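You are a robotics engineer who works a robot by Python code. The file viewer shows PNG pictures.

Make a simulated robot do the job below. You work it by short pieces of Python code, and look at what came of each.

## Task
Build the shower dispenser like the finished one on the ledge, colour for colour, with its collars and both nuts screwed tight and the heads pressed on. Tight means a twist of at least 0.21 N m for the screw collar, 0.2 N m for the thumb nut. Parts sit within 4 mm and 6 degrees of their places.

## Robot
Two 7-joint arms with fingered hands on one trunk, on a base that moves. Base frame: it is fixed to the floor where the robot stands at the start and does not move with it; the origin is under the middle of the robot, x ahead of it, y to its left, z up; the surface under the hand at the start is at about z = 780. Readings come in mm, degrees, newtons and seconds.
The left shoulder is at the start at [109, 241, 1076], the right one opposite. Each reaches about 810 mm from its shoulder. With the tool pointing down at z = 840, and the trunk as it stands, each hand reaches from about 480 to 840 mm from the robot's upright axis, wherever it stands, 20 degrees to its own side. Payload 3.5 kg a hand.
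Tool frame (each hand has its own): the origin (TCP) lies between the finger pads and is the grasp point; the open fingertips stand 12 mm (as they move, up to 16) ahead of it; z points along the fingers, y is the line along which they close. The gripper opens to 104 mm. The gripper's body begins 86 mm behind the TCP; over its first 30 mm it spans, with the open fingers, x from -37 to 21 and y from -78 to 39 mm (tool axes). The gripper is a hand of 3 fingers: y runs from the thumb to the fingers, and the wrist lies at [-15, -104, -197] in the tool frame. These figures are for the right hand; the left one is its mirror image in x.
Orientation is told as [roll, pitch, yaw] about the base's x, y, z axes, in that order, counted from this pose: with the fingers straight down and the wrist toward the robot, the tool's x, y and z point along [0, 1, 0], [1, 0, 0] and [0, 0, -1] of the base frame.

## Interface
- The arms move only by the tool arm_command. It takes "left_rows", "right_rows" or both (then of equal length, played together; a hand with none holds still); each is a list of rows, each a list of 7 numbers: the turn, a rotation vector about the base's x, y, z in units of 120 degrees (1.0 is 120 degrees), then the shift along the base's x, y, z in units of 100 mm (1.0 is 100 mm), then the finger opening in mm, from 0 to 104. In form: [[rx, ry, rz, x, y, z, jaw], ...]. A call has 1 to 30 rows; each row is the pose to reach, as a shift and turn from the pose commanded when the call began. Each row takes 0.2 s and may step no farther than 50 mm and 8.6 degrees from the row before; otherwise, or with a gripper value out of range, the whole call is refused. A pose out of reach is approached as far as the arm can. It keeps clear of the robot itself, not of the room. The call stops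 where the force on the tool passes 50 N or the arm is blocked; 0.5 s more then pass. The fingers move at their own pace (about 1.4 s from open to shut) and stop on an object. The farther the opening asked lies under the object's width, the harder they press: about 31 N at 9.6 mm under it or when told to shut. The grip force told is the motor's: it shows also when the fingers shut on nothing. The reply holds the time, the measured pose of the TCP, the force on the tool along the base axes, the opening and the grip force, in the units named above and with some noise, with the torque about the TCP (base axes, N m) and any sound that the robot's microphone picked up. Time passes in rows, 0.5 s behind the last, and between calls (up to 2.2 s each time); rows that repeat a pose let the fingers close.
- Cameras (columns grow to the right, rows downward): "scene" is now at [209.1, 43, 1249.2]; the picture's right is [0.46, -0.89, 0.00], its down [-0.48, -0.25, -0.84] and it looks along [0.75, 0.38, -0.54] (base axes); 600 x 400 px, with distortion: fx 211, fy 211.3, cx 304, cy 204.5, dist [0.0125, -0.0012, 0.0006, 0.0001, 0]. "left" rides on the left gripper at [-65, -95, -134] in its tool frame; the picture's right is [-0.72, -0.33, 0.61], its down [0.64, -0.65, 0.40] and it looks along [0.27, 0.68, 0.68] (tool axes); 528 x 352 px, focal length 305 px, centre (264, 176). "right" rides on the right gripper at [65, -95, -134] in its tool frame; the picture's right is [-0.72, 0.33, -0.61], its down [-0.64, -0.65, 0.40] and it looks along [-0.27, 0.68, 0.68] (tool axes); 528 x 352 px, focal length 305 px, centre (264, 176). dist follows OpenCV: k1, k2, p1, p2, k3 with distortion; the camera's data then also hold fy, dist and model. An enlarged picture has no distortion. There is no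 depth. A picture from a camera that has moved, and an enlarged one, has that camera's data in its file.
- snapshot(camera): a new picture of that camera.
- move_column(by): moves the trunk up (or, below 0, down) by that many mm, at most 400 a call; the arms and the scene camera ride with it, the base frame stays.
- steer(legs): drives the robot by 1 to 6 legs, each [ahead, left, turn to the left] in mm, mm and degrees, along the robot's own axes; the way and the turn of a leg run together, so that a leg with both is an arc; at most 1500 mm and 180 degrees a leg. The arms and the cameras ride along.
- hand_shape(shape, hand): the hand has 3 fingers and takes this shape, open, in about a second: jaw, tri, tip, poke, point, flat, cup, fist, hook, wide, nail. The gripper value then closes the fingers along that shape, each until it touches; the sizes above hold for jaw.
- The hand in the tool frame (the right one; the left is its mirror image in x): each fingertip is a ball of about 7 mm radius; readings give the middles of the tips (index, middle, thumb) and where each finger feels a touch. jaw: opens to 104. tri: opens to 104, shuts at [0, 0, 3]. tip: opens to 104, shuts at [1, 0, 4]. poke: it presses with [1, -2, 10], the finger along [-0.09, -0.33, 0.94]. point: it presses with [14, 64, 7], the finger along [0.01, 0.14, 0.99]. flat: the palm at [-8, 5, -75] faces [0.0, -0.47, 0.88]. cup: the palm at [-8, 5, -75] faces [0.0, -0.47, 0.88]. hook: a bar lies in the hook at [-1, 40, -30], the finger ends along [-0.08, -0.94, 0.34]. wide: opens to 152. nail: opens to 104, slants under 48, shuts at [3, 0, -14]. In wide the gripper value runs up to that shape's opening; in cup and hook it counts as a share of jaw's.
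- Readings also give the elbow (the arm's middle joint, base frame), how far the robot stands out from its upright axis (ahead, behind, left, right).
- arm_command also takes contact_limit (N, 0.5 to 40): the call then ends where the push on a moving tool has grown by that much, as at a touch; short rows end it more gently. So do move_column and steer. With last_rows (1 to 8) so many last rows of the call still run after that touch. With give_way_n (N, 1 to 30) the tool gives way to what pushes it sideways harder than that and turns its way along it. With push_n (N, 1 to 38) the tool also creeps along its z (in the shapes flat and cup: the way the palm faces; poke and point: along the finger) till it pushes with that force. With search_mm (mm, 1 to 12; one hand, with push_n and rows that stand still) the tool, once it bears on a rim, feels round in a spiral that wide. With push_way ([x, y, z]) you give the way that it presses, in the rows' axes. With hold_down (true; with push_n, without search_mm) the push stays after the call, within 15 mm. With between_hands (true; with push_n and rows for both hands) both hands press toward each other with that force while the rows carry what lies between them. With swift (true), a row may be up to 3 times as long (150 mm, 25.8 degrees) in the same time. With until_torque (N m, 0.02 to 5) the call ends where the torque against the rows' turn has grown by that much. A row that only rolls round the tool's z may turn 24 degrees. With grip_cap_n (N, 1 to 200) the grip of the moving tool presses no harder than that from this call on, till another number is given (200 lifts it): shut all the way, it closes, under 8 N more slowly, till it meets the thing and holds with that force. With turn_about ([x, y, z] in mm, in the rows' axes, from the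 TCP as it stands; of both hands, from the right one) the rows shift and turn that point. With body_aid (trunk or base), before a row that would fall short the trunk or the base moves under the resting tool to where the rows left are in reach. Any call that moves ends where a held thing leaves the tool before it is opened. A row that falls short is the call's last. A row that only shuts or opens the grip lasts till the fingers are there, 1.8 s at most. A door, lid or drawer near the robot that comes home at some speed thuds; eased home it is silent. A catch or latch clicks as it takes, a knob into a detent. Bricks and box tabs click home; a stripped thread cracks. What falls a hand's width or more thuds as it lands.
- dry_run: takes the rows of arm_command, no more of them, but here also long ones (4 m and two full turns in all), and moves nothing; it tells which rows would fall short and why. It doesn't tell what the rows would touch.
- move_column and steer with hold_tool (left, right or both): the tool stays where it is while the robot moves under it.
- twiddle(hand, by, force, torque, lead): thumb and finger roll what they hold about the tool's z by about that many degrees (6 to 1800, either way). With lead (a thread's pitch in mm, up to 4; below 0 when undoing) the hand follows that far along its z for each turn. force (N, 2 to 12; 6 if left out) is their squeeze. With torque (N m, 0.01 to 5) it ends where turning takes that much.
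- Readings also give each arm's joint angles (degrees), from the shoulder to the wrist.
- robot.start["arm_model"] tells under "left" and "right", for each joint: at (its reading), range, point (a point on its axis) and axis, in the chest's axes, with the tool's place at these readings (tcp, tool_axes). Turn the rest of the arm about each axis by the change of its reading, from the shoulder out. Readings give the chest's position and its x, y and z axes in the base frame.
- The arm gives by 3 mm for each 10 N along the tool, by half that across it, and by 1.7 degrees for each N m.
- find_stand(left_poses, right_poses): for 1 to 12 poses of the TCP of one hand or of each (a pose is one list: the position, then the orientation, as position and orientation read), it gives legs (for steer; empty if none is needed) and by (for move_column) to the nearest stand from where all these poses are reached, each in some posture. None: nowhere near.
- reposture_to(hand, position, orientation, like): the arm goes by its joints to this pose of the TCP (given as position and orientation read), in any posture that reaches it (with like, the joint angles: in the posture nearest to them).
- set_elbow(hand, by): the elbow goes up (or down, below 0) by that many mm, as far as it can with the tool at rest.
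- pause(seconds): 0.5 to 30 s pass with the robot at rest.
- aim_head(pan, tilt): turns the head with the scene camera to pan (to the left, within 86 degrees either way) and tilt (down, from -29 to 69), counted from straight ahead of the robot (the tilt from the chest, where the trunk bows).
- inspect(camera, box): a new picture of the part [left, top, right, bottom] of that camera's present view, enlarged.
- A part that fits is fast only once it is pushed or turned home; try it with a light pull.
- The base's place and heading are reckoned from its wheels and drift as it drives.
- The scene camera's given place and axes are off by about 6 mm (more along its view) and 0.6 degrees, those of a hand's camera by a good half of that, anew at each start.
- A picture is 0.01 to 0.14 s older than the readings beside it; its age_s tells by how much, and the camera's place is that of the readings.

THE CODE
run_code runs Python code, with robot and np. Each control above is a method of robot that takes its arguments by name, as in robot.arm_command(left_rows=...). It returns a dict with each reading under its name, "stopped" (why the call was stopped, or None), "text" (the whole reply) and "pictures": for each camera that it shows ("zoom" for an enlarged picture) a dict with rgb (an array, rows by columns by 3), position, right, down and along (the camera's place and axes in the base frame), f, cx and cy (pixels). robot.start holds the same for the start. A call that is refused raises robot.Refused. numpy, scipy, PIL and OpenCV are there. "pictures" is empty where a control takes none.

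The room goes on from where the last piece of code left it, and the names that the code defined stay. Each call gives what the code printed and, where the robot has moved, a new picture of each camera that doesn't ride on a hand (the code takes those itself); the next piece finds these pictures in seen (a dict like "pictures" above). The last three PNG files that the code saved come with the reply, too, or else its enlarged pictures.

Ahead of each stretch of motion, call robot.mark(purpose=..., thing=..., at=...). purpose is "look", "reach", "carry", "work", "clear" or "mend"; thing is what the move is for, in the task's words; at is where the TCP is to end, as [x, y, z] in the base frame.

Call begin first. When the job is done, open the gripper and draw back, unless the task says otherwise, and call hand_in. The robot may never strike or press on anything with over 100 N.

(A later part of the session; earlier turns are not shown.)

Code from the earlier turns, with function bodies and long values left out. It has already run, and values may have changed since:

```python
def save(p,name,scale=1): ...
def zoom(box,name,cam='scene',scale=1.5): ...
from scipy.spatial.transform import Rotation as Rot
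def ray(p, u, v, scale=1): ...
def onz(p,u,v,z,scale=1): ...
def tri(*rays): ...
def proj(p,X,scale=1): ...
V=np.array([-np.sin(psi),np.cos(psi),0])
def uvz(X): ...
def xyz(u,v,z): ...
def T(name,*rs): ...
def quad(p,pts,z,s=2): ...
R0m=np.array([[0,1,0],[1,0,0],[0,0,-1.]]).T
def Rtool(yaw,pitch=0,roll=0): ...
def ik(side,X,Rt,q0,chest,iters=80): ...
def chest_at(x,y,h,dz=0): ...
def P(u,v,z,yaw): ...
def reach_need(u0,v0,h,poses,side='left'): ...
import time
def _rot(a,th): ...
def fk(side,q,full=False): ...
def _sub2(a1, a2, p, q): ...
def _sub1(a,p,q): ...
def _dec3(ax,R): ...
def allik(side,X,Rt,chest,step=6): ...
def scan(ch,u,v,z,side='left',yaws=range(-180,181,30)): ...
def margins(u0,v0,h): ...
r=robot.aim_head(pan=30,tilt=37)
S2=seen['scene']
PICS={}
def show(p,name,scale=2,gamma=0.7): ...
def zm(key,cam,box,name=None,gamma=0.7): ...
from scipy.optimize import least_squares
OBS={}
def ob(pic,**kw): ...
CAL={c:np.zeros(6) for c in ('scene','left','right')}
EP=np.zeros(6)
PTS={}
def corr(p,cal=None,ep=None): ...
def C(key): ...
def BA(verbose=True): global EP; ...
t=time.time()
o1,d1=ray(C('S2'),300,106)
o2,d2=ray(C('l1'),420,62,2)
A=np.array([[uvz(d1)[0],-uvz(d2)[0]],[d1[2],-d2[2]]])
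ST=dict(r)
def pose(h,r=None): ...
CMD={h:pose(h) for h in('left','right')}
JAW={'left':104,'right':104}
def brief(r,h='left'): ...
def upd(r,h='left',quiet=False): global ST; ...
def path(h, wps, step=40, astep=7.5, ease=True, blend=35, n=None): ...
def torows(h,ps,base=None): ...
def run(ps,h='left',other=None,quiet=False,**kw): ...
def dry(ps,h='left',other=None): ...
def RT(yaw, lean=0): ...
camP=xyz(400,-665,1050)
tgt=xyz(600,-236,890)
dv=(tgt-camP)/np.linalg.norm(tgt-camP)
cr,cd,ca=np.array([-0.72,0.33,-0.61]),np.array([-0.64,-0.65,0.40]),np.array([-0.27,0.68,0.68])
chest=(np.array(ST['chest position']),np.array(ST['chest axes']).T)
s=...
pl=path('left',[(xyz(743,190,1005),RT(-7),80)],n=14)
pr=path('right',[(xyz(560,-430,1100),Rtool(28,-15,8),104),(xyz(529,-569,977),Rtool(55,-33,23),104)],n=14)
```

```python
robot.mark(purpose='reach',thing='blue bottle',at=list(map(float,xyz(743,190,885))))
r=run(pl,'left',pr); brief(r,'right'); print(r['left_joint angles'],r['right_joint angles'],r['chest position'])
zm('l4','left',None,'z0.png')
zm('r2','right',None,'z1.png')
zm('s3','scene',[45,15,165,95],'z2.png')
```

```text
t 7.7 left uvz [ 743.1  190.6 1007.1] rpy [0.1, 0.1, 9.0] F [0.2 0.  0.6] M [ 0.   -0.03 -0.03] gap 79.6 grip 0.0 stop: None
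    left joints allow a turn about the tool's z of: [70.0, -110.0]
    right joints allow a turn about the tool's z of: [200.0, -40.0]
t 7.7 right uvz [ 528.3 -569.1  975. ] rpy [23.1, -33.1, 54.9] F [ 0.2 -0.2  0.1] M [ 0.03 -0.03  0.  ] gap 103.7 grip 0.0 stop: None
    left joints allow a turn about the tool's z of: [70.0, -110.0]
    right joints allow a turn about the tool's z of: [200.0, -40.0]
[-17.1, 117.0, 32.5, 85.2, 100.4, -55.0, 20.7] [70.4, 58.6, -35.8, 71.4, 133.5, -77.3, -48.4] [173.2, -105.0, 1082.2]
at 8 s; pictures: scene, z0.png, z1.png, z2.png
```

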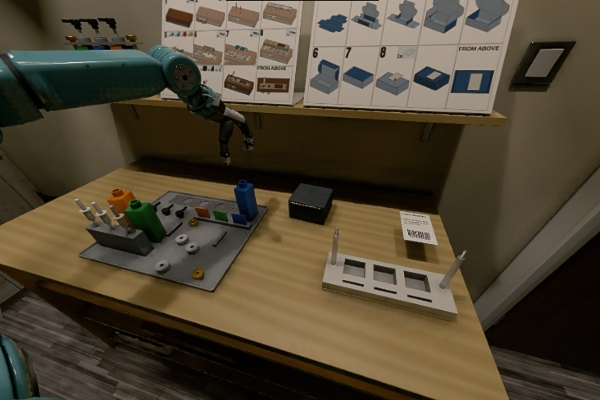

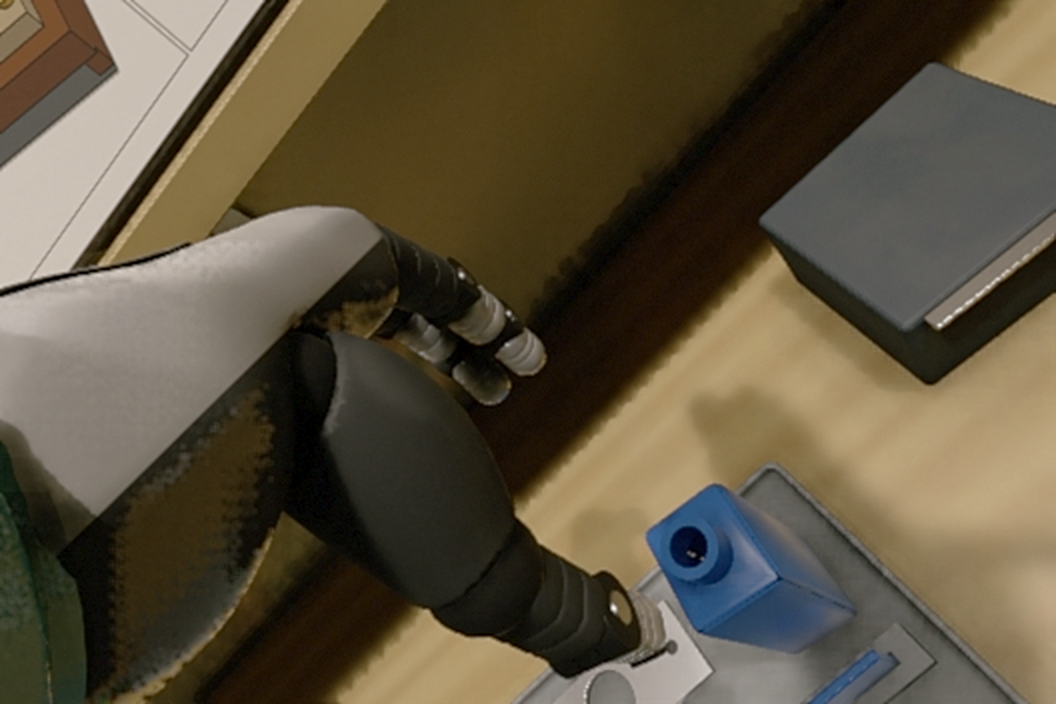

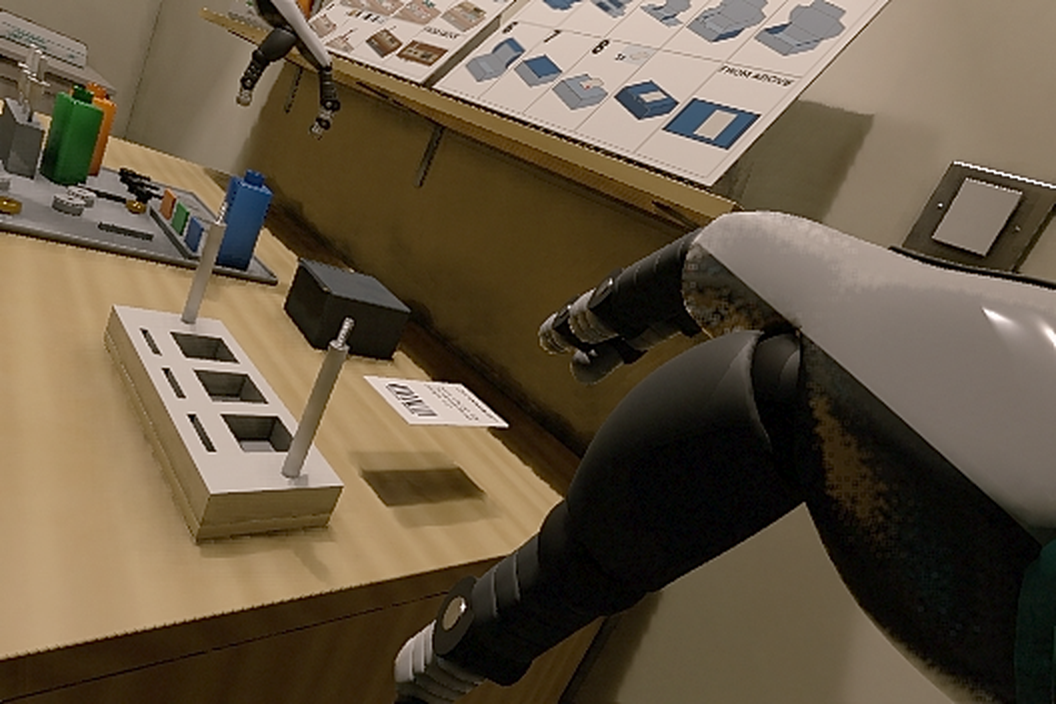

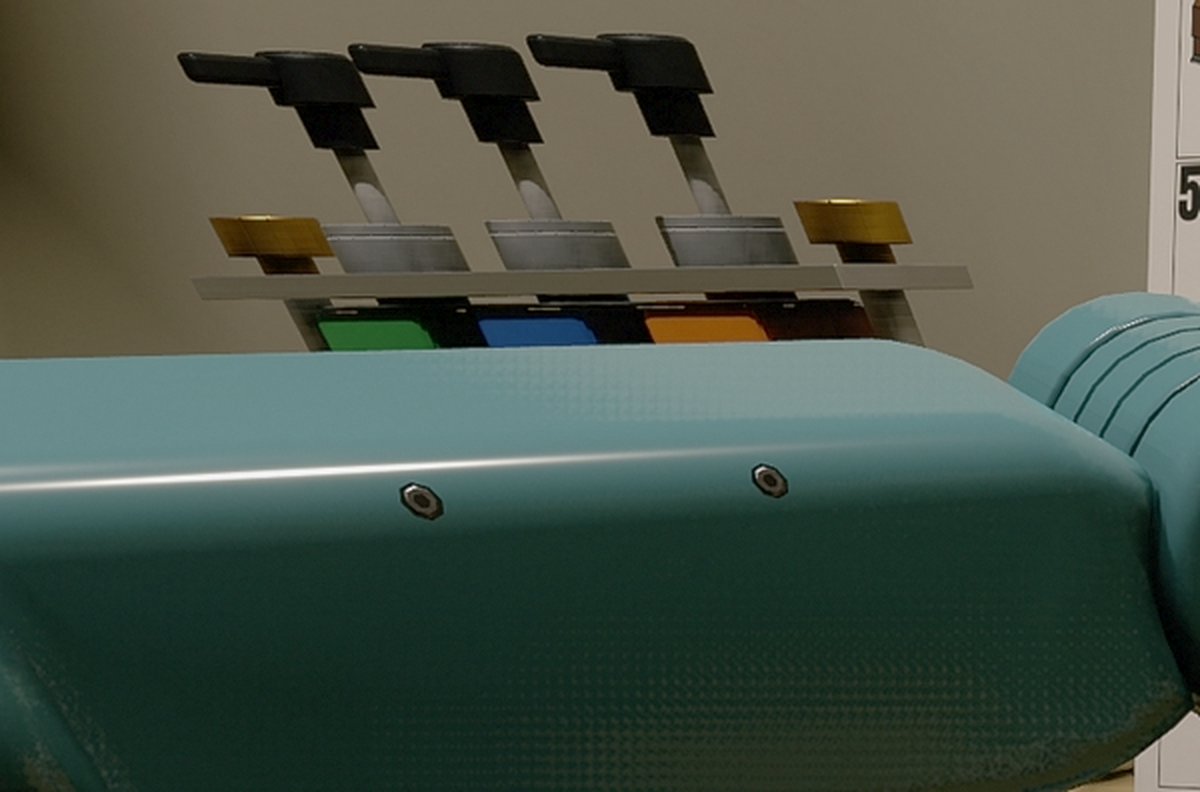

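```python
zm('l5','left',[285,225,475,352],'z0.png')
zm('r3','right',[10,95,230,275],'z1.png')
zm('r4','right',[0,25,180,145],'z2.png')
```

```text
at 8 s; pictures: z0.png, z1.png, z2.png
```

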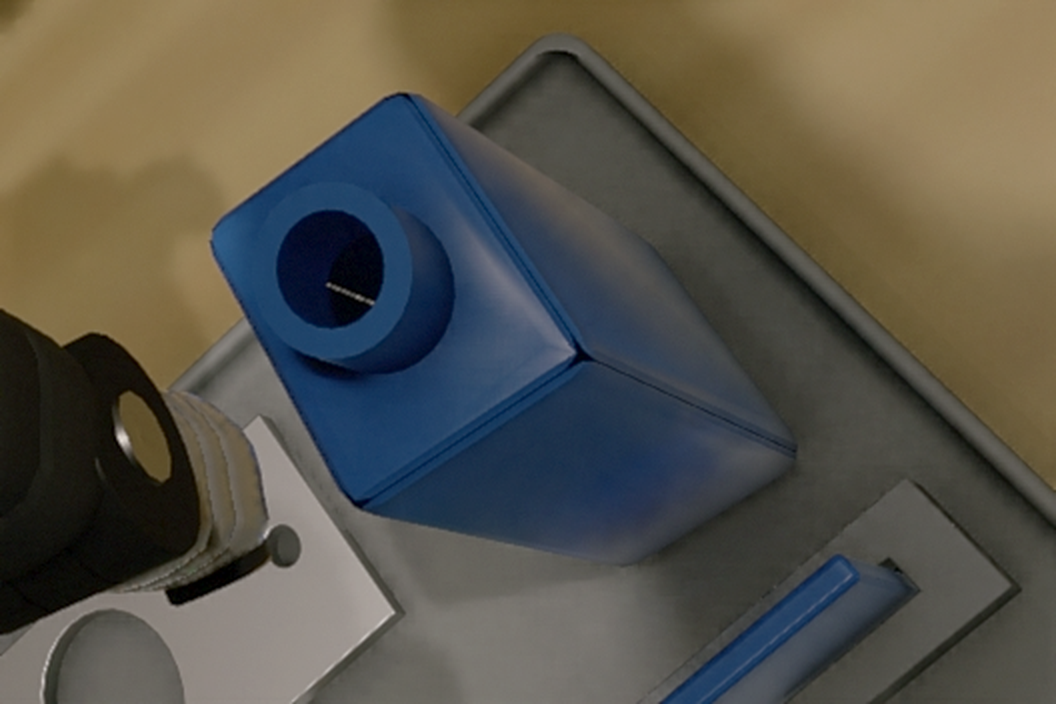

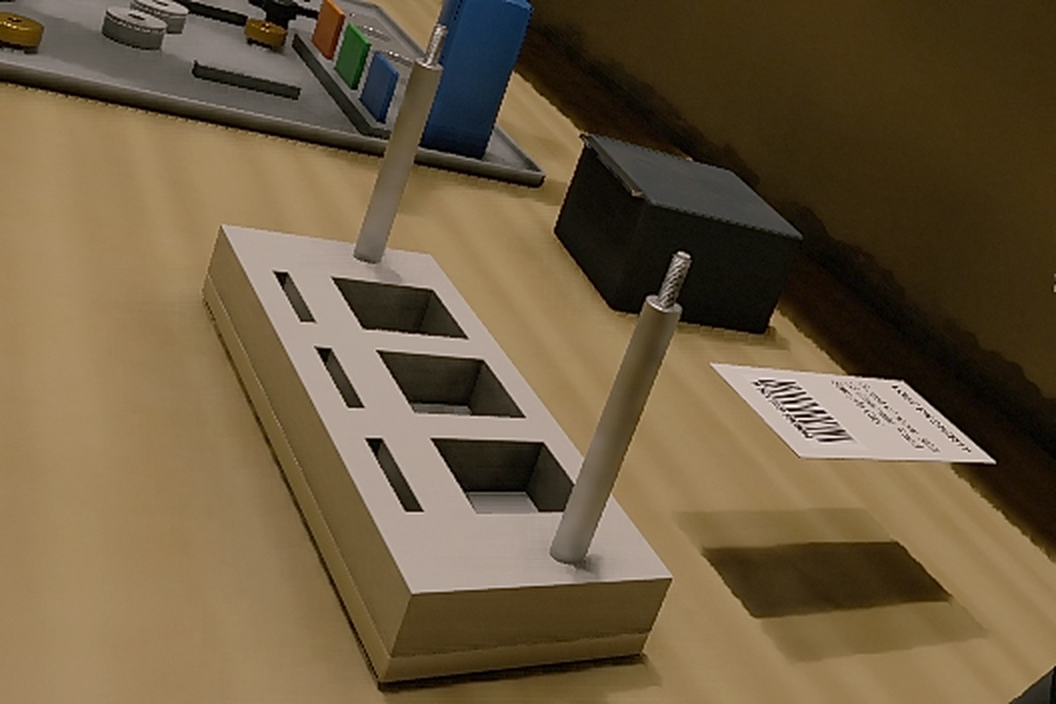

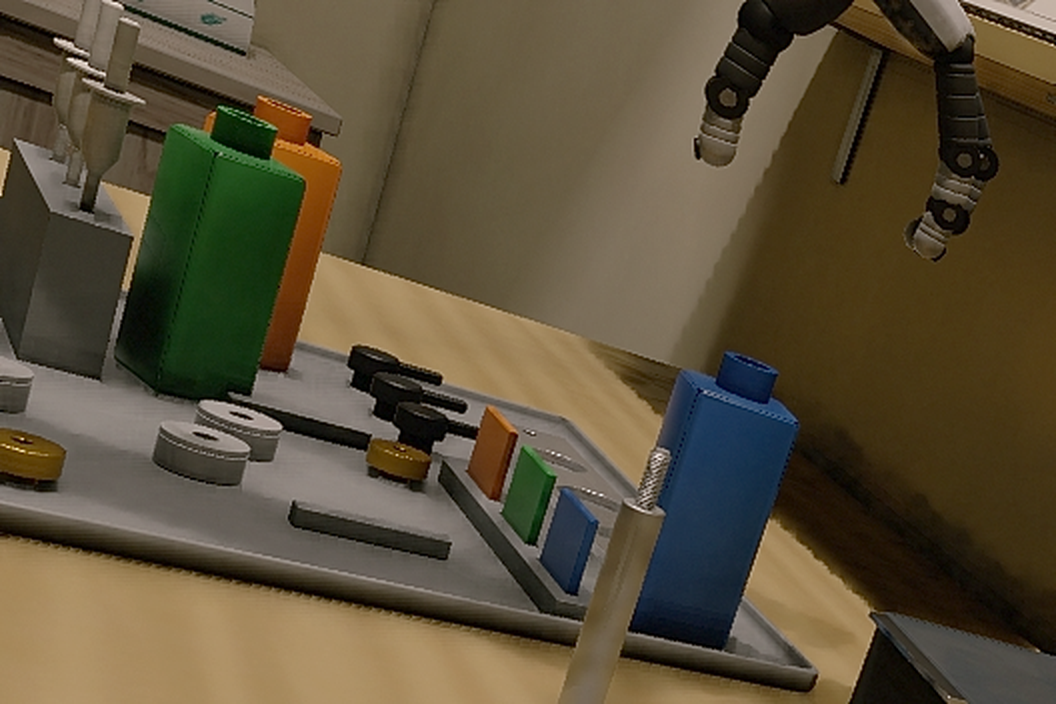

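```python
ob('l5',blueN=(330,269),hR=(280,545),plBR=(260,416),plFR=(402,611),rackFR=(1015,587),blFR=(583,355),blFL=(362,505),blBR=(405,94),blBL=(211,240))
ob('r3',bFL=(220,225),bTL=(429,255),bFR=(412,594),bTR=(671,578),p1FL=(332,277),p1TL=(433,288),p1TR=(468,338),p1FR=(366,329),p2FL=(376,350),p2TL=(483,360),p2TR=(526,418),p2FR=(417,414),p3FL=(430,438),p3TL=(543,442),p3FR=(477,513),s1FL=(273,270),s1TL=(288,272),s1TR=(316,323),s1FR=(301,321),s2FL=(314,346),s2TL=(330,348),s2TR=(364,408),s2FR=(348,407),s3FL=(365,437),s3TL=(382,438),s3TR=(423,511),s3FR=(405,511),tipL=(441,28),tipR=(683,255),shR=(664,305),shL=(428,64))
ob('r4',blueN=(751,362),c2=(203,436),c1=(240,416),n1=(400,445),n2=(22,441),greenN=(247,118),orangeN=(285,106),blFR=(698,390),tipL=(662,451),shL=(643,506))
ob('s2',blFR=(937,163),blFL=(832,140)); ob('Zh',blFR=(772,290),blFL=(620,265)); ob('Lc',blFR=(478,183),blFL=(341,335),blBR=(350,96),blBL=(221,242)); ob('l2',blFR=(342,95),blFL=(272,166))
ob('Za',orangeN=(627,127),greenN=(888,246)); ob('Lb',orangeN=(204,515))
del OBS[('Zj','rackFR')]
def grp(p):
    q=PICS[p]; return (q['cam'],)+tuple(np.round(np.array(q['position'])/3).astype(int))
PG={}  # pose-group corrections
def gkey(q):
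    for k in PG:
        if k[0]==q['cam'] and np.linalg.norm(np.array(k[1:4])-q['position'])<1.0 and np.linalg.norm(np.array(k[4:7])-q['along'])<0.005: return k
    return None
def corr(p,cal=None,ep=None,pg=None):
    cal=CAL if cal is None else cal; ep=EP if ep is None else ep; pg=PG if pg is None else pg
    if p.get('g') is None: p['g']=gkey(p)
    c=cal[p['cam']]+(pg[p['g']] if p['g'] else 0); R=np.array([p['right'],p['down'],p['along']],float).T
    pos=np.array(p['position'],float)+R@c[:3]; R=R@Rot.from_rotvec(np.radians(c[3:])).as_matrix()
    if p['epoch']==0:
        Re=Rot.from_rotvec(np.radians(ep[3:])).as_matrix(); pos=Re@pos+ep[:3]; R=Re@R
    q=dict(p); q.update(position=pos,right=R[:,0],down=R[:,1],along=R[:,2]); return q
FIX={}; FS={c:0. for c in CAL}
from scipy.sparse import lil_matrix
def BA(verbose=True,sp=0.3,sa=0.05,sf=1e-5):
    global EP
    names=sorted({k for _,k in OBS}); names=[n for n in names if n in FIX or sum(1 for _,k in OBS if k==n)>=2]
    for n in names:
        if n not in PTS: PTS[n]=FIX[n][0].copy() if n in FIX else tri(*[ray(C(p),*uv,2) for (p,k),uv in OBS.items() if k==n])[0]
    idx={n:i for i,n in enumerate(names)}; bypic={}
    for (p,k),uv in OBS.items():
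        if k in idx: bypic.setdefault(p,[]).append((idx[k],uv))
    pk=list(bypic)
    for p in pk:
        q=PICS[p]
        if gkey(q) is None: PG[(q['cam'],*map(float,q['position']),*map(float,q['along']))]=np.zeros(6)
        q['g']=gkey(q)
    gk=list(PG); NP=27+6*len(gk); cams=('scene','left','right')
    groups=[[n for n in names if n[0] in 'bps' and n[-2:] in('TL','TR','FL','FR') and n[:2] not in('pl','bl')],[n for n in names if n in('hL','hR','h1','h2','h3') or n.startswith('pl')],[n for n in names if n in('c1','c2','c3')],[n for n in names if n in('n1','n2')],[n for n in names if n in('tipL','tipR')],[n for n in names if n in('shL','shR')],[n for n in names if n in('blueN','greenN','orangeN')]]
    def res(x,det=False):
        cal={c:x[6*i:6*i+6] for i,c in enumerate(cams)}; ep=x[18:24]; fs=dict(zip(cams,x[24:27])); pg={k:x[27+6*i:33+6*i] for i,k in enumerate(gk)}; P=x[NP:].reshape(-1,3); out=[];D={}
        for p in pk:
            q=corr(PICS[p],cal,ep,pg); q['f']=q['f']*(1+fs[q['cam']]); ii=[i for i,_ in bypic[p]]; uv=np.array([u for _,u in bypic[p]],float)
            d=np.linalg.norm(P[ii]-q['position'],axis=1)[:,None]
            e=(proj(q,P[ii],2)-uv); mm=d/(2*q['f']); sig=np.sqrt((1.0*mm)**2+0.2**2)
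            out.append((e*mm/sig).ravel()); D[p]=(e*mm,ii)
        if det: return D
        out+= [cal['scene'][:3]/5,cal['scene'][3:]/0.5,cal['left'][:3]/2.5,cal['left'][3:]/0.3,cal['right'][:3]/2.5,cal['right'][3:]/0.3,ep/np.array([5,5,1,0.1,0.1,0.5]),x[24:27]/sf]
        for k in gk: out.append(pg[k]/np.array([sp]*3+[sa]*3))
        for g in groups:
            if g: z=P[[idx[n] for n in g],2]; out.append((z-z.mean())/0.15)
        for a,b in (('tipL','shL'),('tipR','shR')): out.append((P[idx[a],:2]-P[idx[b],:2])/0.15)
        for n in names:
            if n in FIX: out.append((P[idx[n]]-FIX[n][0])/FIX[n][1])
        return np.concatenate(out)
    x0=np.r_[CAL['scene'],CAL['left'],CAL['right'],EP,0,0,0,np.array([PG[k] for k in gk]).ravel(),np.array([PTS[n] for n in names]).ravel()]
    s=least_squares(res,x0,loss='soft_l1',f_scale=2.0,x_scale='jac',max_nfev=12)
    x=s.x
    for i,c in enumerate(cams): CAL[c]=x[6*i:6*i+6]
    EP=x[18:24]
    for i,k in enumerate(gk): PG[k]=x[27+6*i:33+6*i]
    for n in names: PTS[n]=x[NP+3*idx[n]:NP+3+3*idx[n]]
    if verbose:
        sd=np.sqrt(np.diag(np.linalg.inv(s.jac.T@s.jac))); print('cost',s.cost,len(s.fun),'fs',x[24:27]*100,sd[24:27]*100)
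        for i,c in enumerate(cams): print(c,CAL[c],'sd',sd[6*i:6*i+6])
        print('EP',EP,'sd pt',sd[NP+3*idx['p2TL']:NP+3+3*idx['p2TL']],sd[NP+3*idx['h3']:NP+3+3*idx['h3']])
        for k in gk: print(k[0],np.round(k[1:4]),PG[k])
        for p,(e,ii) in res(x,True).items():
            n=np.linalg.norm(e,axis=1); print(p,'rms %.2f'%np.sqrt((n**2).mean()),'max',names[ii[n.argmax()]],'%.2f'%n.max(),end=' | ')
        print()
t=time.time();BA(sf=0.01);BA();print(time.time()-t)
for n in ['p2TL','p2FR','tipL','tipR','blueN','blFR','blFL','blBR','blBL','h2','greenN','orangeN']: print(n,uvz(PTS[n]))
X,R=pose('left'); tips=X+np.array(ST['left_fingertips'])@R.T
print(proj(C('r4'),tips,2))
zm('s4','scene',[175,105,275,172],'z0.png'); print(proj(C('s4'),tips,2))
```

```text
cost 346.5806023840126 648 fs [ 0.01  0.   -0.12] [0.22 0.37 0.36]
scene [ 9.24 -7.28  4.51  0.06 -0.62  0.28] sd [1.74 1.25 1.63 0.08 0.08 0.07]
left [-5.16 -2.78 -8.38  0.55 -0.15 -0.15] sd [1.26 1.87 2.06 0.1  0.12 0.1 ]
right [10.08 -1.47 -4.9   0.63 -0.3   0.01] sd [2.43 1.04 1.46 0.12 0.11 0.08]
EP [-0.78  1.15  0.38  0.04  0.05  0.03] sd pt [1.5  1.29 1.94] [1.63 1.94 2.14]
right [ 438.   75. 1274.] [-0.11 -0.13  0.1   0.02 -0.01  0.04]
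scene [ 209.   43. 1249.] [-0.    0.03 -0.05 -0.01 -0.   -0.01]
scene [ 184.    0. 1200.] [ 0.02 -0.06  0.04  0.01  0.   -0.01]
scene [ 287.  -56. 1243.] [-0.08  0.04  0.18 -0.   -0.    0.01]
right [ 520.  -19. 1272.] [ 0.09 -0.14  0.11  0.02  0.01  0.02]
left [ 339.  272. 1270.] [ 0.17  0.33 -0.22 -0.07  0.04 -0.  ]
left [ 266.  372. 1270.] [ 0.21 -0.17 -0.17  0.01  0.02 -0.  ]
left [ 577.  310. 1140.] [-0.85 -0.66  1.26  0.21 -0.21 -0.02]
right [ 567. -524. 1050.] [ 0.35  4.35 -1.35 -0.22  0.   -0.02]
Ra rms 0.26 max p2FL 0.53 | Ze rms 0.35 max bTR 1.10 | Zi rms 0.47 max tipR 1.21 | s1 rms 0.25 max s1TR 0.46 | r1 rms 0.22 max s1TR 0.41 | l3 rms 0.52 max bTL 0.71 | La rms 0.79 max h2 1.22 | Zc rms 0.10 max c2 0.13 | Zb rms 0.21 max plFL 0.34 | Zj rms 0.66 max head3 1.43 | Zh rms 0.54 max rackFR 1.03 | Lc rms 0.54 max blFL 0.72 | s2 rms 0.67 max blFR 1.39 | l2 rms 0.73 max plBR 1.30 | l5 rms 0.65 max blueN 1.26 | r3 rms 1.05 max tipL 1.99 | r4 rms 2.76 max greenN 5.40 | Za rms 1.54 max greenN 2.17 | Lb rms 0.13 max orangeN 0.13 | 
cost 214.76261934836006 648 fs [ 0. -0. -0.] [0. 0. 0.]
scene [ 9.07 -7.22  5.03  0.05 -0.62  0.29] sd [2.04 1.32 1.36 0.08 0.08 0.07]
left [-5.36 -3.62 -7.5   0.48 -0.1  -0.15] sd [1.24 2.16 1.53 0.1  0.12 0.09]
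right [10.   -0.95 -6.    0.65 -0.29  0.06] sd [2.71 0.97 0.92 0.1  0.09 0.07]
EP [-0.76  1.09  0.29  0.05  0.07  0.04] sd pt [1.57 1.76 1.9 ] [1.7  1.91 2.07]
right [ 438.   75. 1274.] [-0.24 -0.12  0.14  0.02 -0.02  0.04]
scene [ 209.   43. 1249.] [ 0.06  0.01 -0.06 -0.02 -0.   -0.  ]
scene [ 184.    0. 1200.] [-0.09 -0.13 -0.02  0.02 -0.01 -0.01]
scene [ 287.  -56. 1243.] [-0.17  0.15  0.36 -0.01 -0.    0.01]
right [ 520.  -19. 1272.] [-0.12 -0.19  0.23  0.04 -0.01  0.01]
left [ 339.  272. 1270.] [ 0.15  0.32 -0.19 -0.11  0.08  0.02]
left [ 266.  372. 1270.] [ 0.24 -0.1  -0.28 -0.02  0.05 -0.05]
left [ 577.  310. 1140.] [-0.92 -1.1   0.73  0.11 -0.14  0.02]
right [ 567. -524. 1050.] [ 0.44  4.9  -2.55 -0.11  0.04 -0.03]
Ra rms 0.25 max p2FL 0.52 | Ze rms 0.30 max bTR 0.82 | Zi rms 0.47 max tipR 1.28 | s1 rms 0.25 max tipR 0.51 | r1 rms 0.25 max s1TR 0.44 | l3 rms 0.45 max bTL 0.71 | La rms 0.70 max plBR 0.98 | Zc rms 0.09 max n2 0.13 | Zb rms 0.19 max plFL 0.30 | Zj rms 0.66 max head3 1.32 | Zh rms 0.44 max rackFR 0.88 | Lc rms 0.28 max rackFR 0.46 | s2 rms 0.55 max head3 1.06 | l2 rms 0.68 max plBR 1.60 | l5 rms 0.37 max plFR 0.68 | r3 rms 0.65 max p1FR 1.50 | r4 rms 1.14 max n1 2.68 | Za rms 0.19 max greenN 0.21 | Lb rms 0.19 max orangeN 0.19 | 
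9.948409795761108
p2TL [ 627.98 -209.14  818.35]
p2FR [ 584.63 -259.9   818.29]
tipL [ 605.24 -114.78  934.63]
tipR [ 607.5  -354.38  934.83]
blueN [743.33 189.22 922.64]
blFR [718.71 172.76 905.71]
blFL [723.08 210.47 905.61]
blBR [762.54 167.55 905.27]
blBL [766.78 206.01 905.52]
h2 [763.58 385.26 791.84]
greenN [580.02 414.15 922.45]
orangeN [610.08 513.1  922.49]
[[909.01 237.49]
 [899.27 230.37]
 [694.4  142.26]]
[[872.38 540.59]
 [818.98 530.33]
 [593.45 691.83]]
at 8 s; pictures: z0.png
```

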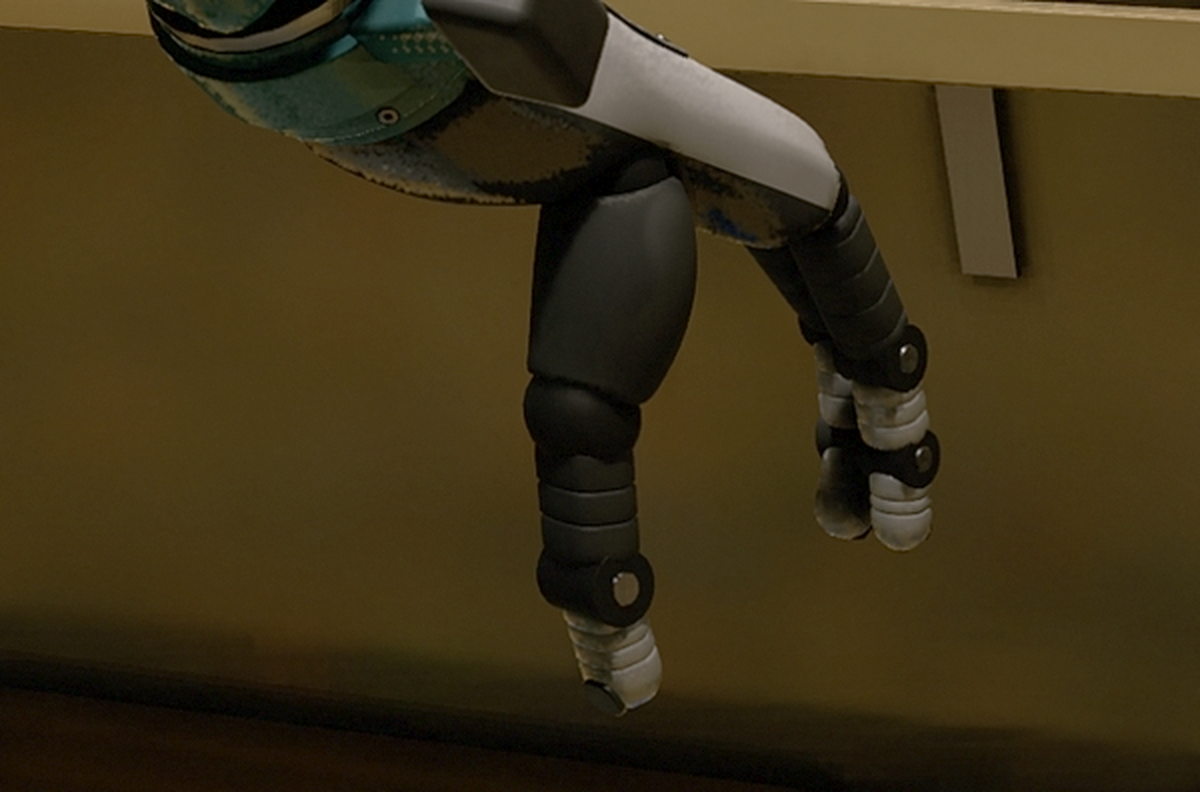

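```python
import inspect as _i
class _S: pass
def least_squares(res,x0,**kw):
    x=x0.copy()
    for it in range(kw.get('iters',5)):
        f=res(x); J=np.empty((len(f),len(x)))
        for k in range(len(x)):
            h=1e-6 if 24<=k<27 else 1e-3
            y=x.copy();y[k]+=h;J[:,k]=(res(y)-f)/h
        dx=np.zeros(len(x))
        for j in range(8):
            w=np.ones(len(f)) if (it==0 and j==0) else (1+((f+J@dx)/2.5)**2)**-0.25
            Jw=J*w[:,None]; dx=-np.linalg.solve(Jw.T@Jw,Jw.T@(f*w))
        x=x+dx
        if np.abs(dx).max()<0.05: break
    s=_S();s.x=x;s.fun=res(x);s.jac=Jw;s.cost=0.5*(s.fun**2).sum();return s
t=time.time();BA();print(time.time()-t)
print(proj(C('r4'),tips,2));print(proj(C('s4'),tips,2))
for n in ['p2TL','p2FR','tipL','tipR','blueN','blFR','blFL','blBR','blBL','h2','greenN','orangeN']: print(n,uvz(PTS[n]))
```

```text
cost 118.50129151471472 648 fs [-0. -0. -0.] [0. 0. 0.]
scene [ 1.   -2.42  9.23 -0.17 -0.52  0.42] sd [1.13 0.92 0.87 0.07 0.07 0.06]
left [-2.66  1.56 -3.84  0.19  0.26  0.02] sd [0.95 1.29 0.98 0.08 0.09 0.08]
right [-2.72  1.32 -6.19  0.42 -0.13  0.04] sd [1.51 0.74 0.69 0.07 0.07 0.06]
EP [ 0.66 -0.72  0.38  0.04  0.04  0.04] sd pt [0.86 0.8  1.16] [1.03 1.15 1.35]
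right [ 438.   75. 1274.] [-0.28  0.04  0.09 -0.01 -0.06  0.03]
scene [ 209.   43. 1249.] [ 0.04  0.04 -0.11 -0.04  0.    0.  ]
scene [ 184.    0. 1200.] [-0.09 -0.04 -0.06  0.02 -0.01  0.  ]
scene [ 287.  -56. 1243.] [ 0.06 -0.01  0.21  0.02  0.    0.  ]
right [ 520.  -19. 1272.] [ 0.11  0.03 -0.05 -0.01  0.   -0.03]
left [ 339.  272. 1270.] [ 0.14  0.11  0.03 -0.01  0.04  0.03]
left [ 266.  372. 1270.] [-0.04 -0.27 -0.07  0.06 -0.   -0.08]
left [ 577.  310. 1140.] [-0.13  0.16 -0.01 -0.03 -0.03  0.04]
right [ 567. -524. 1050.] [ 0.12 -0.05 -0.1   0.03  0.05 -0.  ]
Ra rms 0.23 max p2FL 0.51 | Ze rms 0.28 max bTR 0.62 | Zi rms 0.41 max tipR 0.90 | s1 rms 0.22 max s1TR 0.43 | r1 rms 0.23 max s1TR 0.49 | l3 rms 0.25 max bTL 0.40 | La rms 0.58 max plFR 1.06 | Zc rms 0.10 max n2 0.14 | Zb rms 0.21 max hL 0.30 | Zj rms 0.65 max head3 1.26 | Zh rms 0.39 max rackFR 0.87 | Lc rms 0.24 max rackFR 0.39 | s2 rms 0.47 max head3 1.07 | l2 rms 0.65 max plBR 1.49 | l5 rms 0.30 max plFR 0.74 | r3 rms 0.50 max p1FR 1.36 | r4 rms 0.82 max n1 2.03 | Za rms 0.13 max orangeN 0.19 | Lb rms 0.04 max orangeN 0.04 | 
1.9163978099822998
[[929.01 237.38]
 [918.89 230.16]
 [715.04 141.69]]
[[892.71 509.47]
 [838.63 499.38]
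 [615.05 659.66]]
p2TL [ 620.79 -201.88  815.8 ]
p2FR [ 577.87 -251.97  815.75]
tipL [ 598.54 -108.36  931.19]
tipR [ 600.4  -345.16  931.3 ]
blueN [735.47 191.14 919.28]
blFR [711.39 175.05 902.36]
blFL [715.89 212.25 901.97]
blBR [754.58 169.79 901.53]
blBL [758.89 207.65 901.66]
h2 [754.97 384.28 790.21]
greenN [574.75 413.63 919.22]
orangeN [604.9  511.32 919.25]
at 8 s; pictures: none, as the robot has not moved
```

```python
FIX.update(f1=(tips[0],0.7),f2=(tips[1],0.7),f3=(tips[2],0.7))
ob('s4',f1=(901,521),f2=(845,509),f3=(623,675)); ob('r4',f1=(929,241),f3=(717,147))
del OBS[('r3','p1FR')]; del OBS[('r4','n1')]; del OBS[('Zj','head3')]
BA()
print(proj(C('r4'),tips,2));print(proj(C('s4'),tips,2))
for n in ['p2TL','p2FR','p2TR','p2FL','tipL','tipR','shL','blueN','blFR','blFL','blBR','blBL','h2','greenN','orangeN']: print(n,uvz(PTS[n]))
quad(C('l5'),[(211,240),(362,505),(583,355),(405,94)],uvz(PTS['blFR'])[2])
```

```text
cost 120.63446080107009 661 fs [-0. -0.  0.] [0. 0. 0.]
scene [ 1.72 -3.32  7.73 -0.1  -0.6   0.38] sd [0.74 0.59 0.62 0.06 0.06 0.05]
left [-4.45  1.11 -5.68  0.17  0.21  0.01] sd [0.75 0.71 0.66 0.08 0.09 0.07]
right [-1.06  0.48 -6.86  0.48 -0.19  0.01] sd [0.92 0.61 0.61 0.06 0.07 0.06]
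EP [ 0.02 -0.8   0.5   0.04  0.04  0.06] sd pt [0.48 0.52 0.51] [0.64 0.81 0.64]
right [ 438.   75. 1274.] [-0.27 -0.03  0.05 -0.   -0.05  0.04]
scene [ 209.   43. 1249.] [ 0.01 -0.1   0.03 -0.01  0.    0.02]
scene [ 184.    0. 1200.] [ 0.04  0.16 -0.08 -0.02 -0.   -0.02]
scene [ 287.  -56. 1243.] [-0.05 -0.07  0.07  0.03 -0.01  0.01]
right [ 520.  -19. 1272.] [ 0.09  0.04 -0.21 -0.01 -0.02 -0.02]
left [ 339.  272. 1270.] [ 0.21  0.17 -0.08 -0.03  0.06  0.03]
left [ 266.  372. 1270.] [-0.   -0.27 -0.05  0.07 -0.   -0.08]
left [ 577.  310. 1140.] [-0.27  0.11  0.07 -0.03 -0.05  0.04]
right [ 567. -524. 1050.] [ 0.15 -0.    0.09  0.03  0.06 -0.02]
Ra rms 0.22 max p2FL 0.51 | Ze rms 0.28 max bTR 0.68 | Zi rms 0.41 max tipR 0.89 | s1 rms 0.21 max s1TR 0.42 | r1 rms 0.23 max s1TR 0.50 | l3 rms 0.23 max bTL 0.34 | La rms 0.60 max plFR 1.10 | Zc rms 0.12 max n2 0.20 | Zb rms 0.19 max hL 0.34 | Zj rms 0.51 max plFL 0.92 | Zh rms 0.40 max rackFR 0.90 | Lc rms 0.25 max rackFR 0.44 | s2 rms 0.43 max head3 0.87 | l2 rms 0.67 max plBR 1.59 | l5 rms 0.30 max plFR 0.72 | r3 rms 0.44 max p2FR 1.00 | r4 rms 0.72 max f3 1.53 | Za rms 0.19 max orangeN 0.27 | Lb rms 0.09 max orangeN 0.09 | s4 rms 0.40 max f3 0.61 | 
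[[928.03 241.41]
 [917.96 234.18]
 [714.26 145.99]]
[[897.08 518.59]
 [843.21 508.49]
 [620.41 668.85]]
p2TL [ 621.38 -201.8   817.14]
p2FR [ 578.44 -252.01  817.08]
p2TR [ 622.04 -251.57  817.17]
p2FL [ 577.69 -202.3   817.18]
tipL [ 598.91 -108.24  932.73]
tipR [ 601.02 -345.37  932.81]
shL [ 598.86 -108.23  914.76]
blueN [735.89 192.21 921.01]
blFR [711.71 176.03 904.08]
blFL [716.18 213.35 903.75]
blBR [755.07 170.79 903.27]
blBL [759.35 208.79 903.44]
h2 [755.29 386.01 791.82]
greenN [574.43 415.08 920.91]
orangeN [604.66 513.27 920.95]
   [759.1  208.67 904.08] len 43.3 ang 174.2
   [716.   213.05 904.08] len 37.2 ang -96.5
   [711.79 176.1  904.08] len 43.3 ang -7.0
   [754.79 170.82 904.08] len 38.1 ang 83.5
at 8 s; pictures: none, as the robot has not moved
```

```python
def off(h='left'): return pose(h)[0]-CMD[h][0]
def roff(h='left'): return pose(h)[1]@CMD[h][1].T
def W(X,R,j,h='left'): return (np.array(X)-off(h),roff(h).T@R,j)
def hold(j,n=1,h='left'): return [(CMD[h][0],CMD[h][1],j)]*n
def mark(p,t,X): robot.mark(purpose=p,thing=t,at=[round(float(a),1) for a in X])
G=xyz(735.7,192.1,884)
mark('reach','blue bottle',G)
ps=path('left',[W(G+[0,0,60],RT(-6.5),70),W(G,RT(-6.5),66)],step=28)
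r=run(ps)
r=run(hold(0),grip_cap_n=15); print(r['left_fingertips'])
zm('t','scene',[195,140,295,235],'z0.png'); zm('t2','right',[80,40,180,140],'z1.png')
```

```text
t 9.5 left uvz [736.3 191.7 882.6] rpy [-0.2, -0.2, 10.0] F [-0.6 -0.5  0. ] M [-0.02 -0.02  0.01] gap 66.0 grip 0.0 stop: None
    left joints allow a turn about the tool's z of: [80.0, -130.0]
t 11.0 left uvz [736.4 191.7 882.4] rpy [-0.2, -0.1, 10.0] F [ 0.4 -0.6 -0.1] M [ 0.01 -0.    0.04] gap 42.6 grip 15.0 stop: None
    left_mean force: [0.02, -0.02, -0.01]
    left_touch: [[-5.9, 23.7, 4.4], [10.9, 23.2, 3.5], [-0.4, -25.0, 3.0]]
    right_mean force: [-0.22, 0.0, -0.02]
    left joints allow a turn about the tool's z of: [80.0, -130.0]
[[-6.0, 26.8, 3.8], [10.8, 28.0, 4.1], [-0.4, -30.0, 3.0]]
at 11 s; pictures: scene, z0.png, z1.png
```

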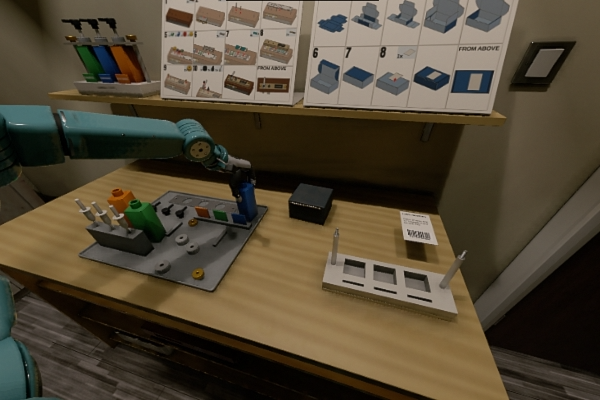

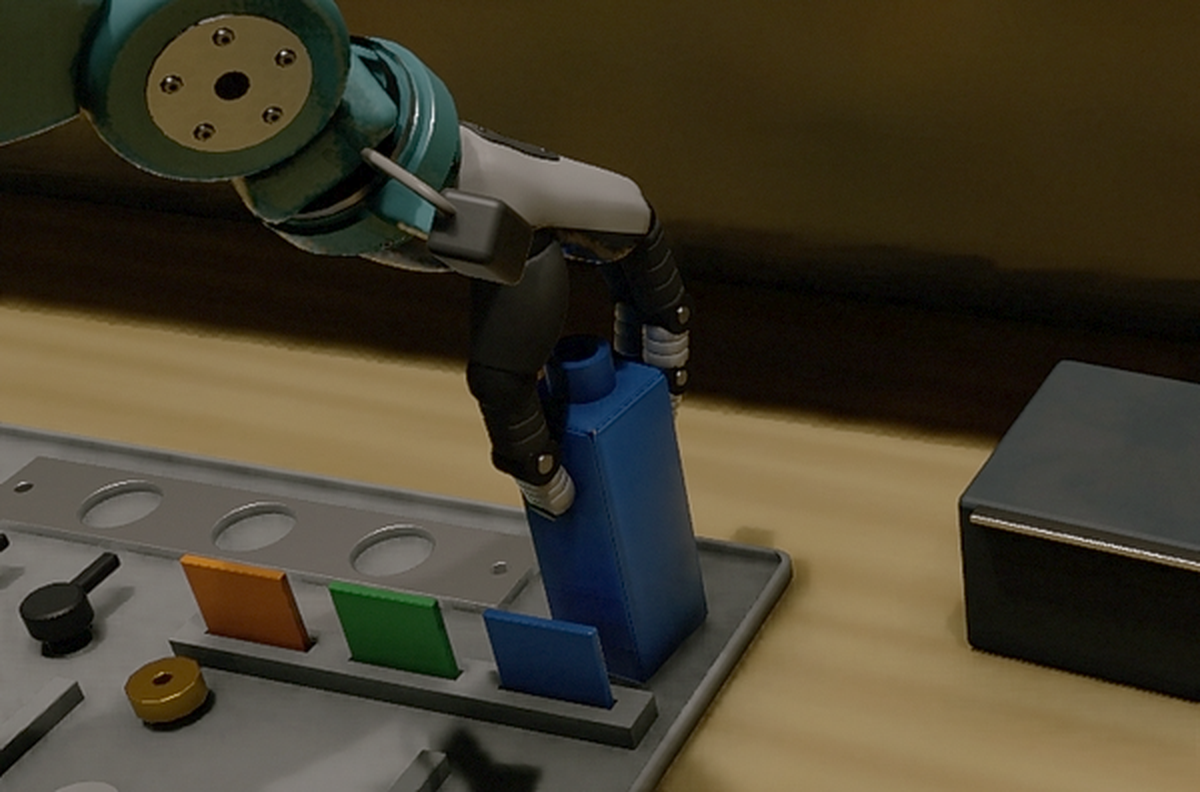

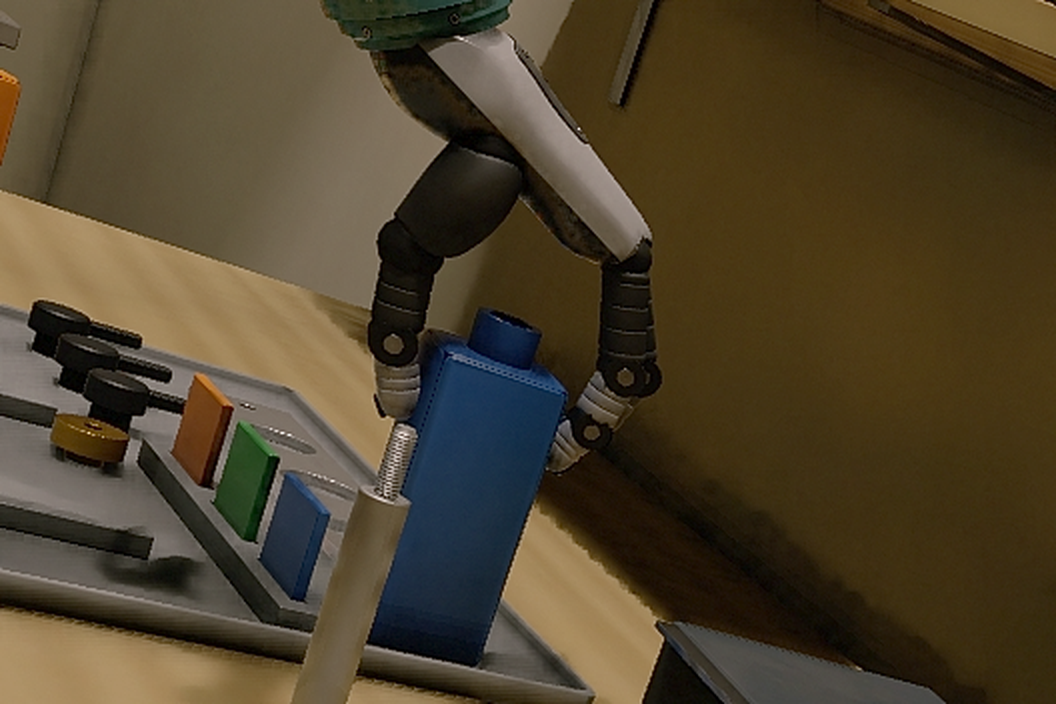

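```python
zm('samp','scene',[58,12,168,102],'z2.png')
P2=np.mean([PTS['p2TL'],PTS['p2TR'],PTS['p2FR'],PTS['p2FL']],0); print(uvz(P2))
X,R=pose('left')
# bottle centre in the tool frame, from the touches and from vision
print(R.T@(xyz(735.7,192.1,X[2])-X))
A=P2+[0,0,110]
ps=path('left',[(CMD['left'][0]+[0,0,85],CMD['left'][1],0),(xyz(690,-130,985),RT(-70),0),(P2+[0,0,160],RT(-89.5),0),(A,RT(-89.5),0)],step=40)
dry(ps)
mark('carry','blue bottle',P2+[0,0,75])
r=run(ps); print(r['left_joint angles'])
zm('t','scene',[335,205,435,305],'z0.png'); zm('t2','right',[60,125,190,225],'z1.png')
```

```text
[ 599.89 -226.92  817.14]
[ 0.3  -0.75 -0.  ]
17 rows: left hand would fall short: row 15, 16, 17 (row 15: joint 1, 2 at its end (1 is at the shoulder); short by 25.0 mm and 3.0 degrees; another posture of the arm reaches the last pose; with body_aid the robot looks for a place from which the rows are in reach)
left fingertips at the last pose, as now bent (base frame): [[641.0, -76.0, 923.0], [657.0, -72.0, 923.0], [630.0, -19.0, 924.0]]
t 14.6 left uvz [ 621.1 -201.1  976.6] rpy [0.1, 0.2, -68.7] F [ 0.3  0.3 -1. ] M [ 0.01 -0.02  0.01] gap 42.0 grip 14.7 stop: None
    left_touch: [[-5.6, 23.2, 3.7], [10.5, 23.2, 4.1], [-0.3, -24.8, 3.6]]
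    left hand out of reach, approached as far as the arm can: row 15 (row 15: joint 1, 2 at its end (1 is at the shoulder); short by 29.0 mm and 4.0 degrees)
    left joints allow a turn about the tool's z of: [0.0, -40.0]
[-64.0, 146.7, 91.6, 87.8, 109.5, -62.7, -17.0]
at 15 s; pictures: scene, z2.png, z0.png, z1.png
```

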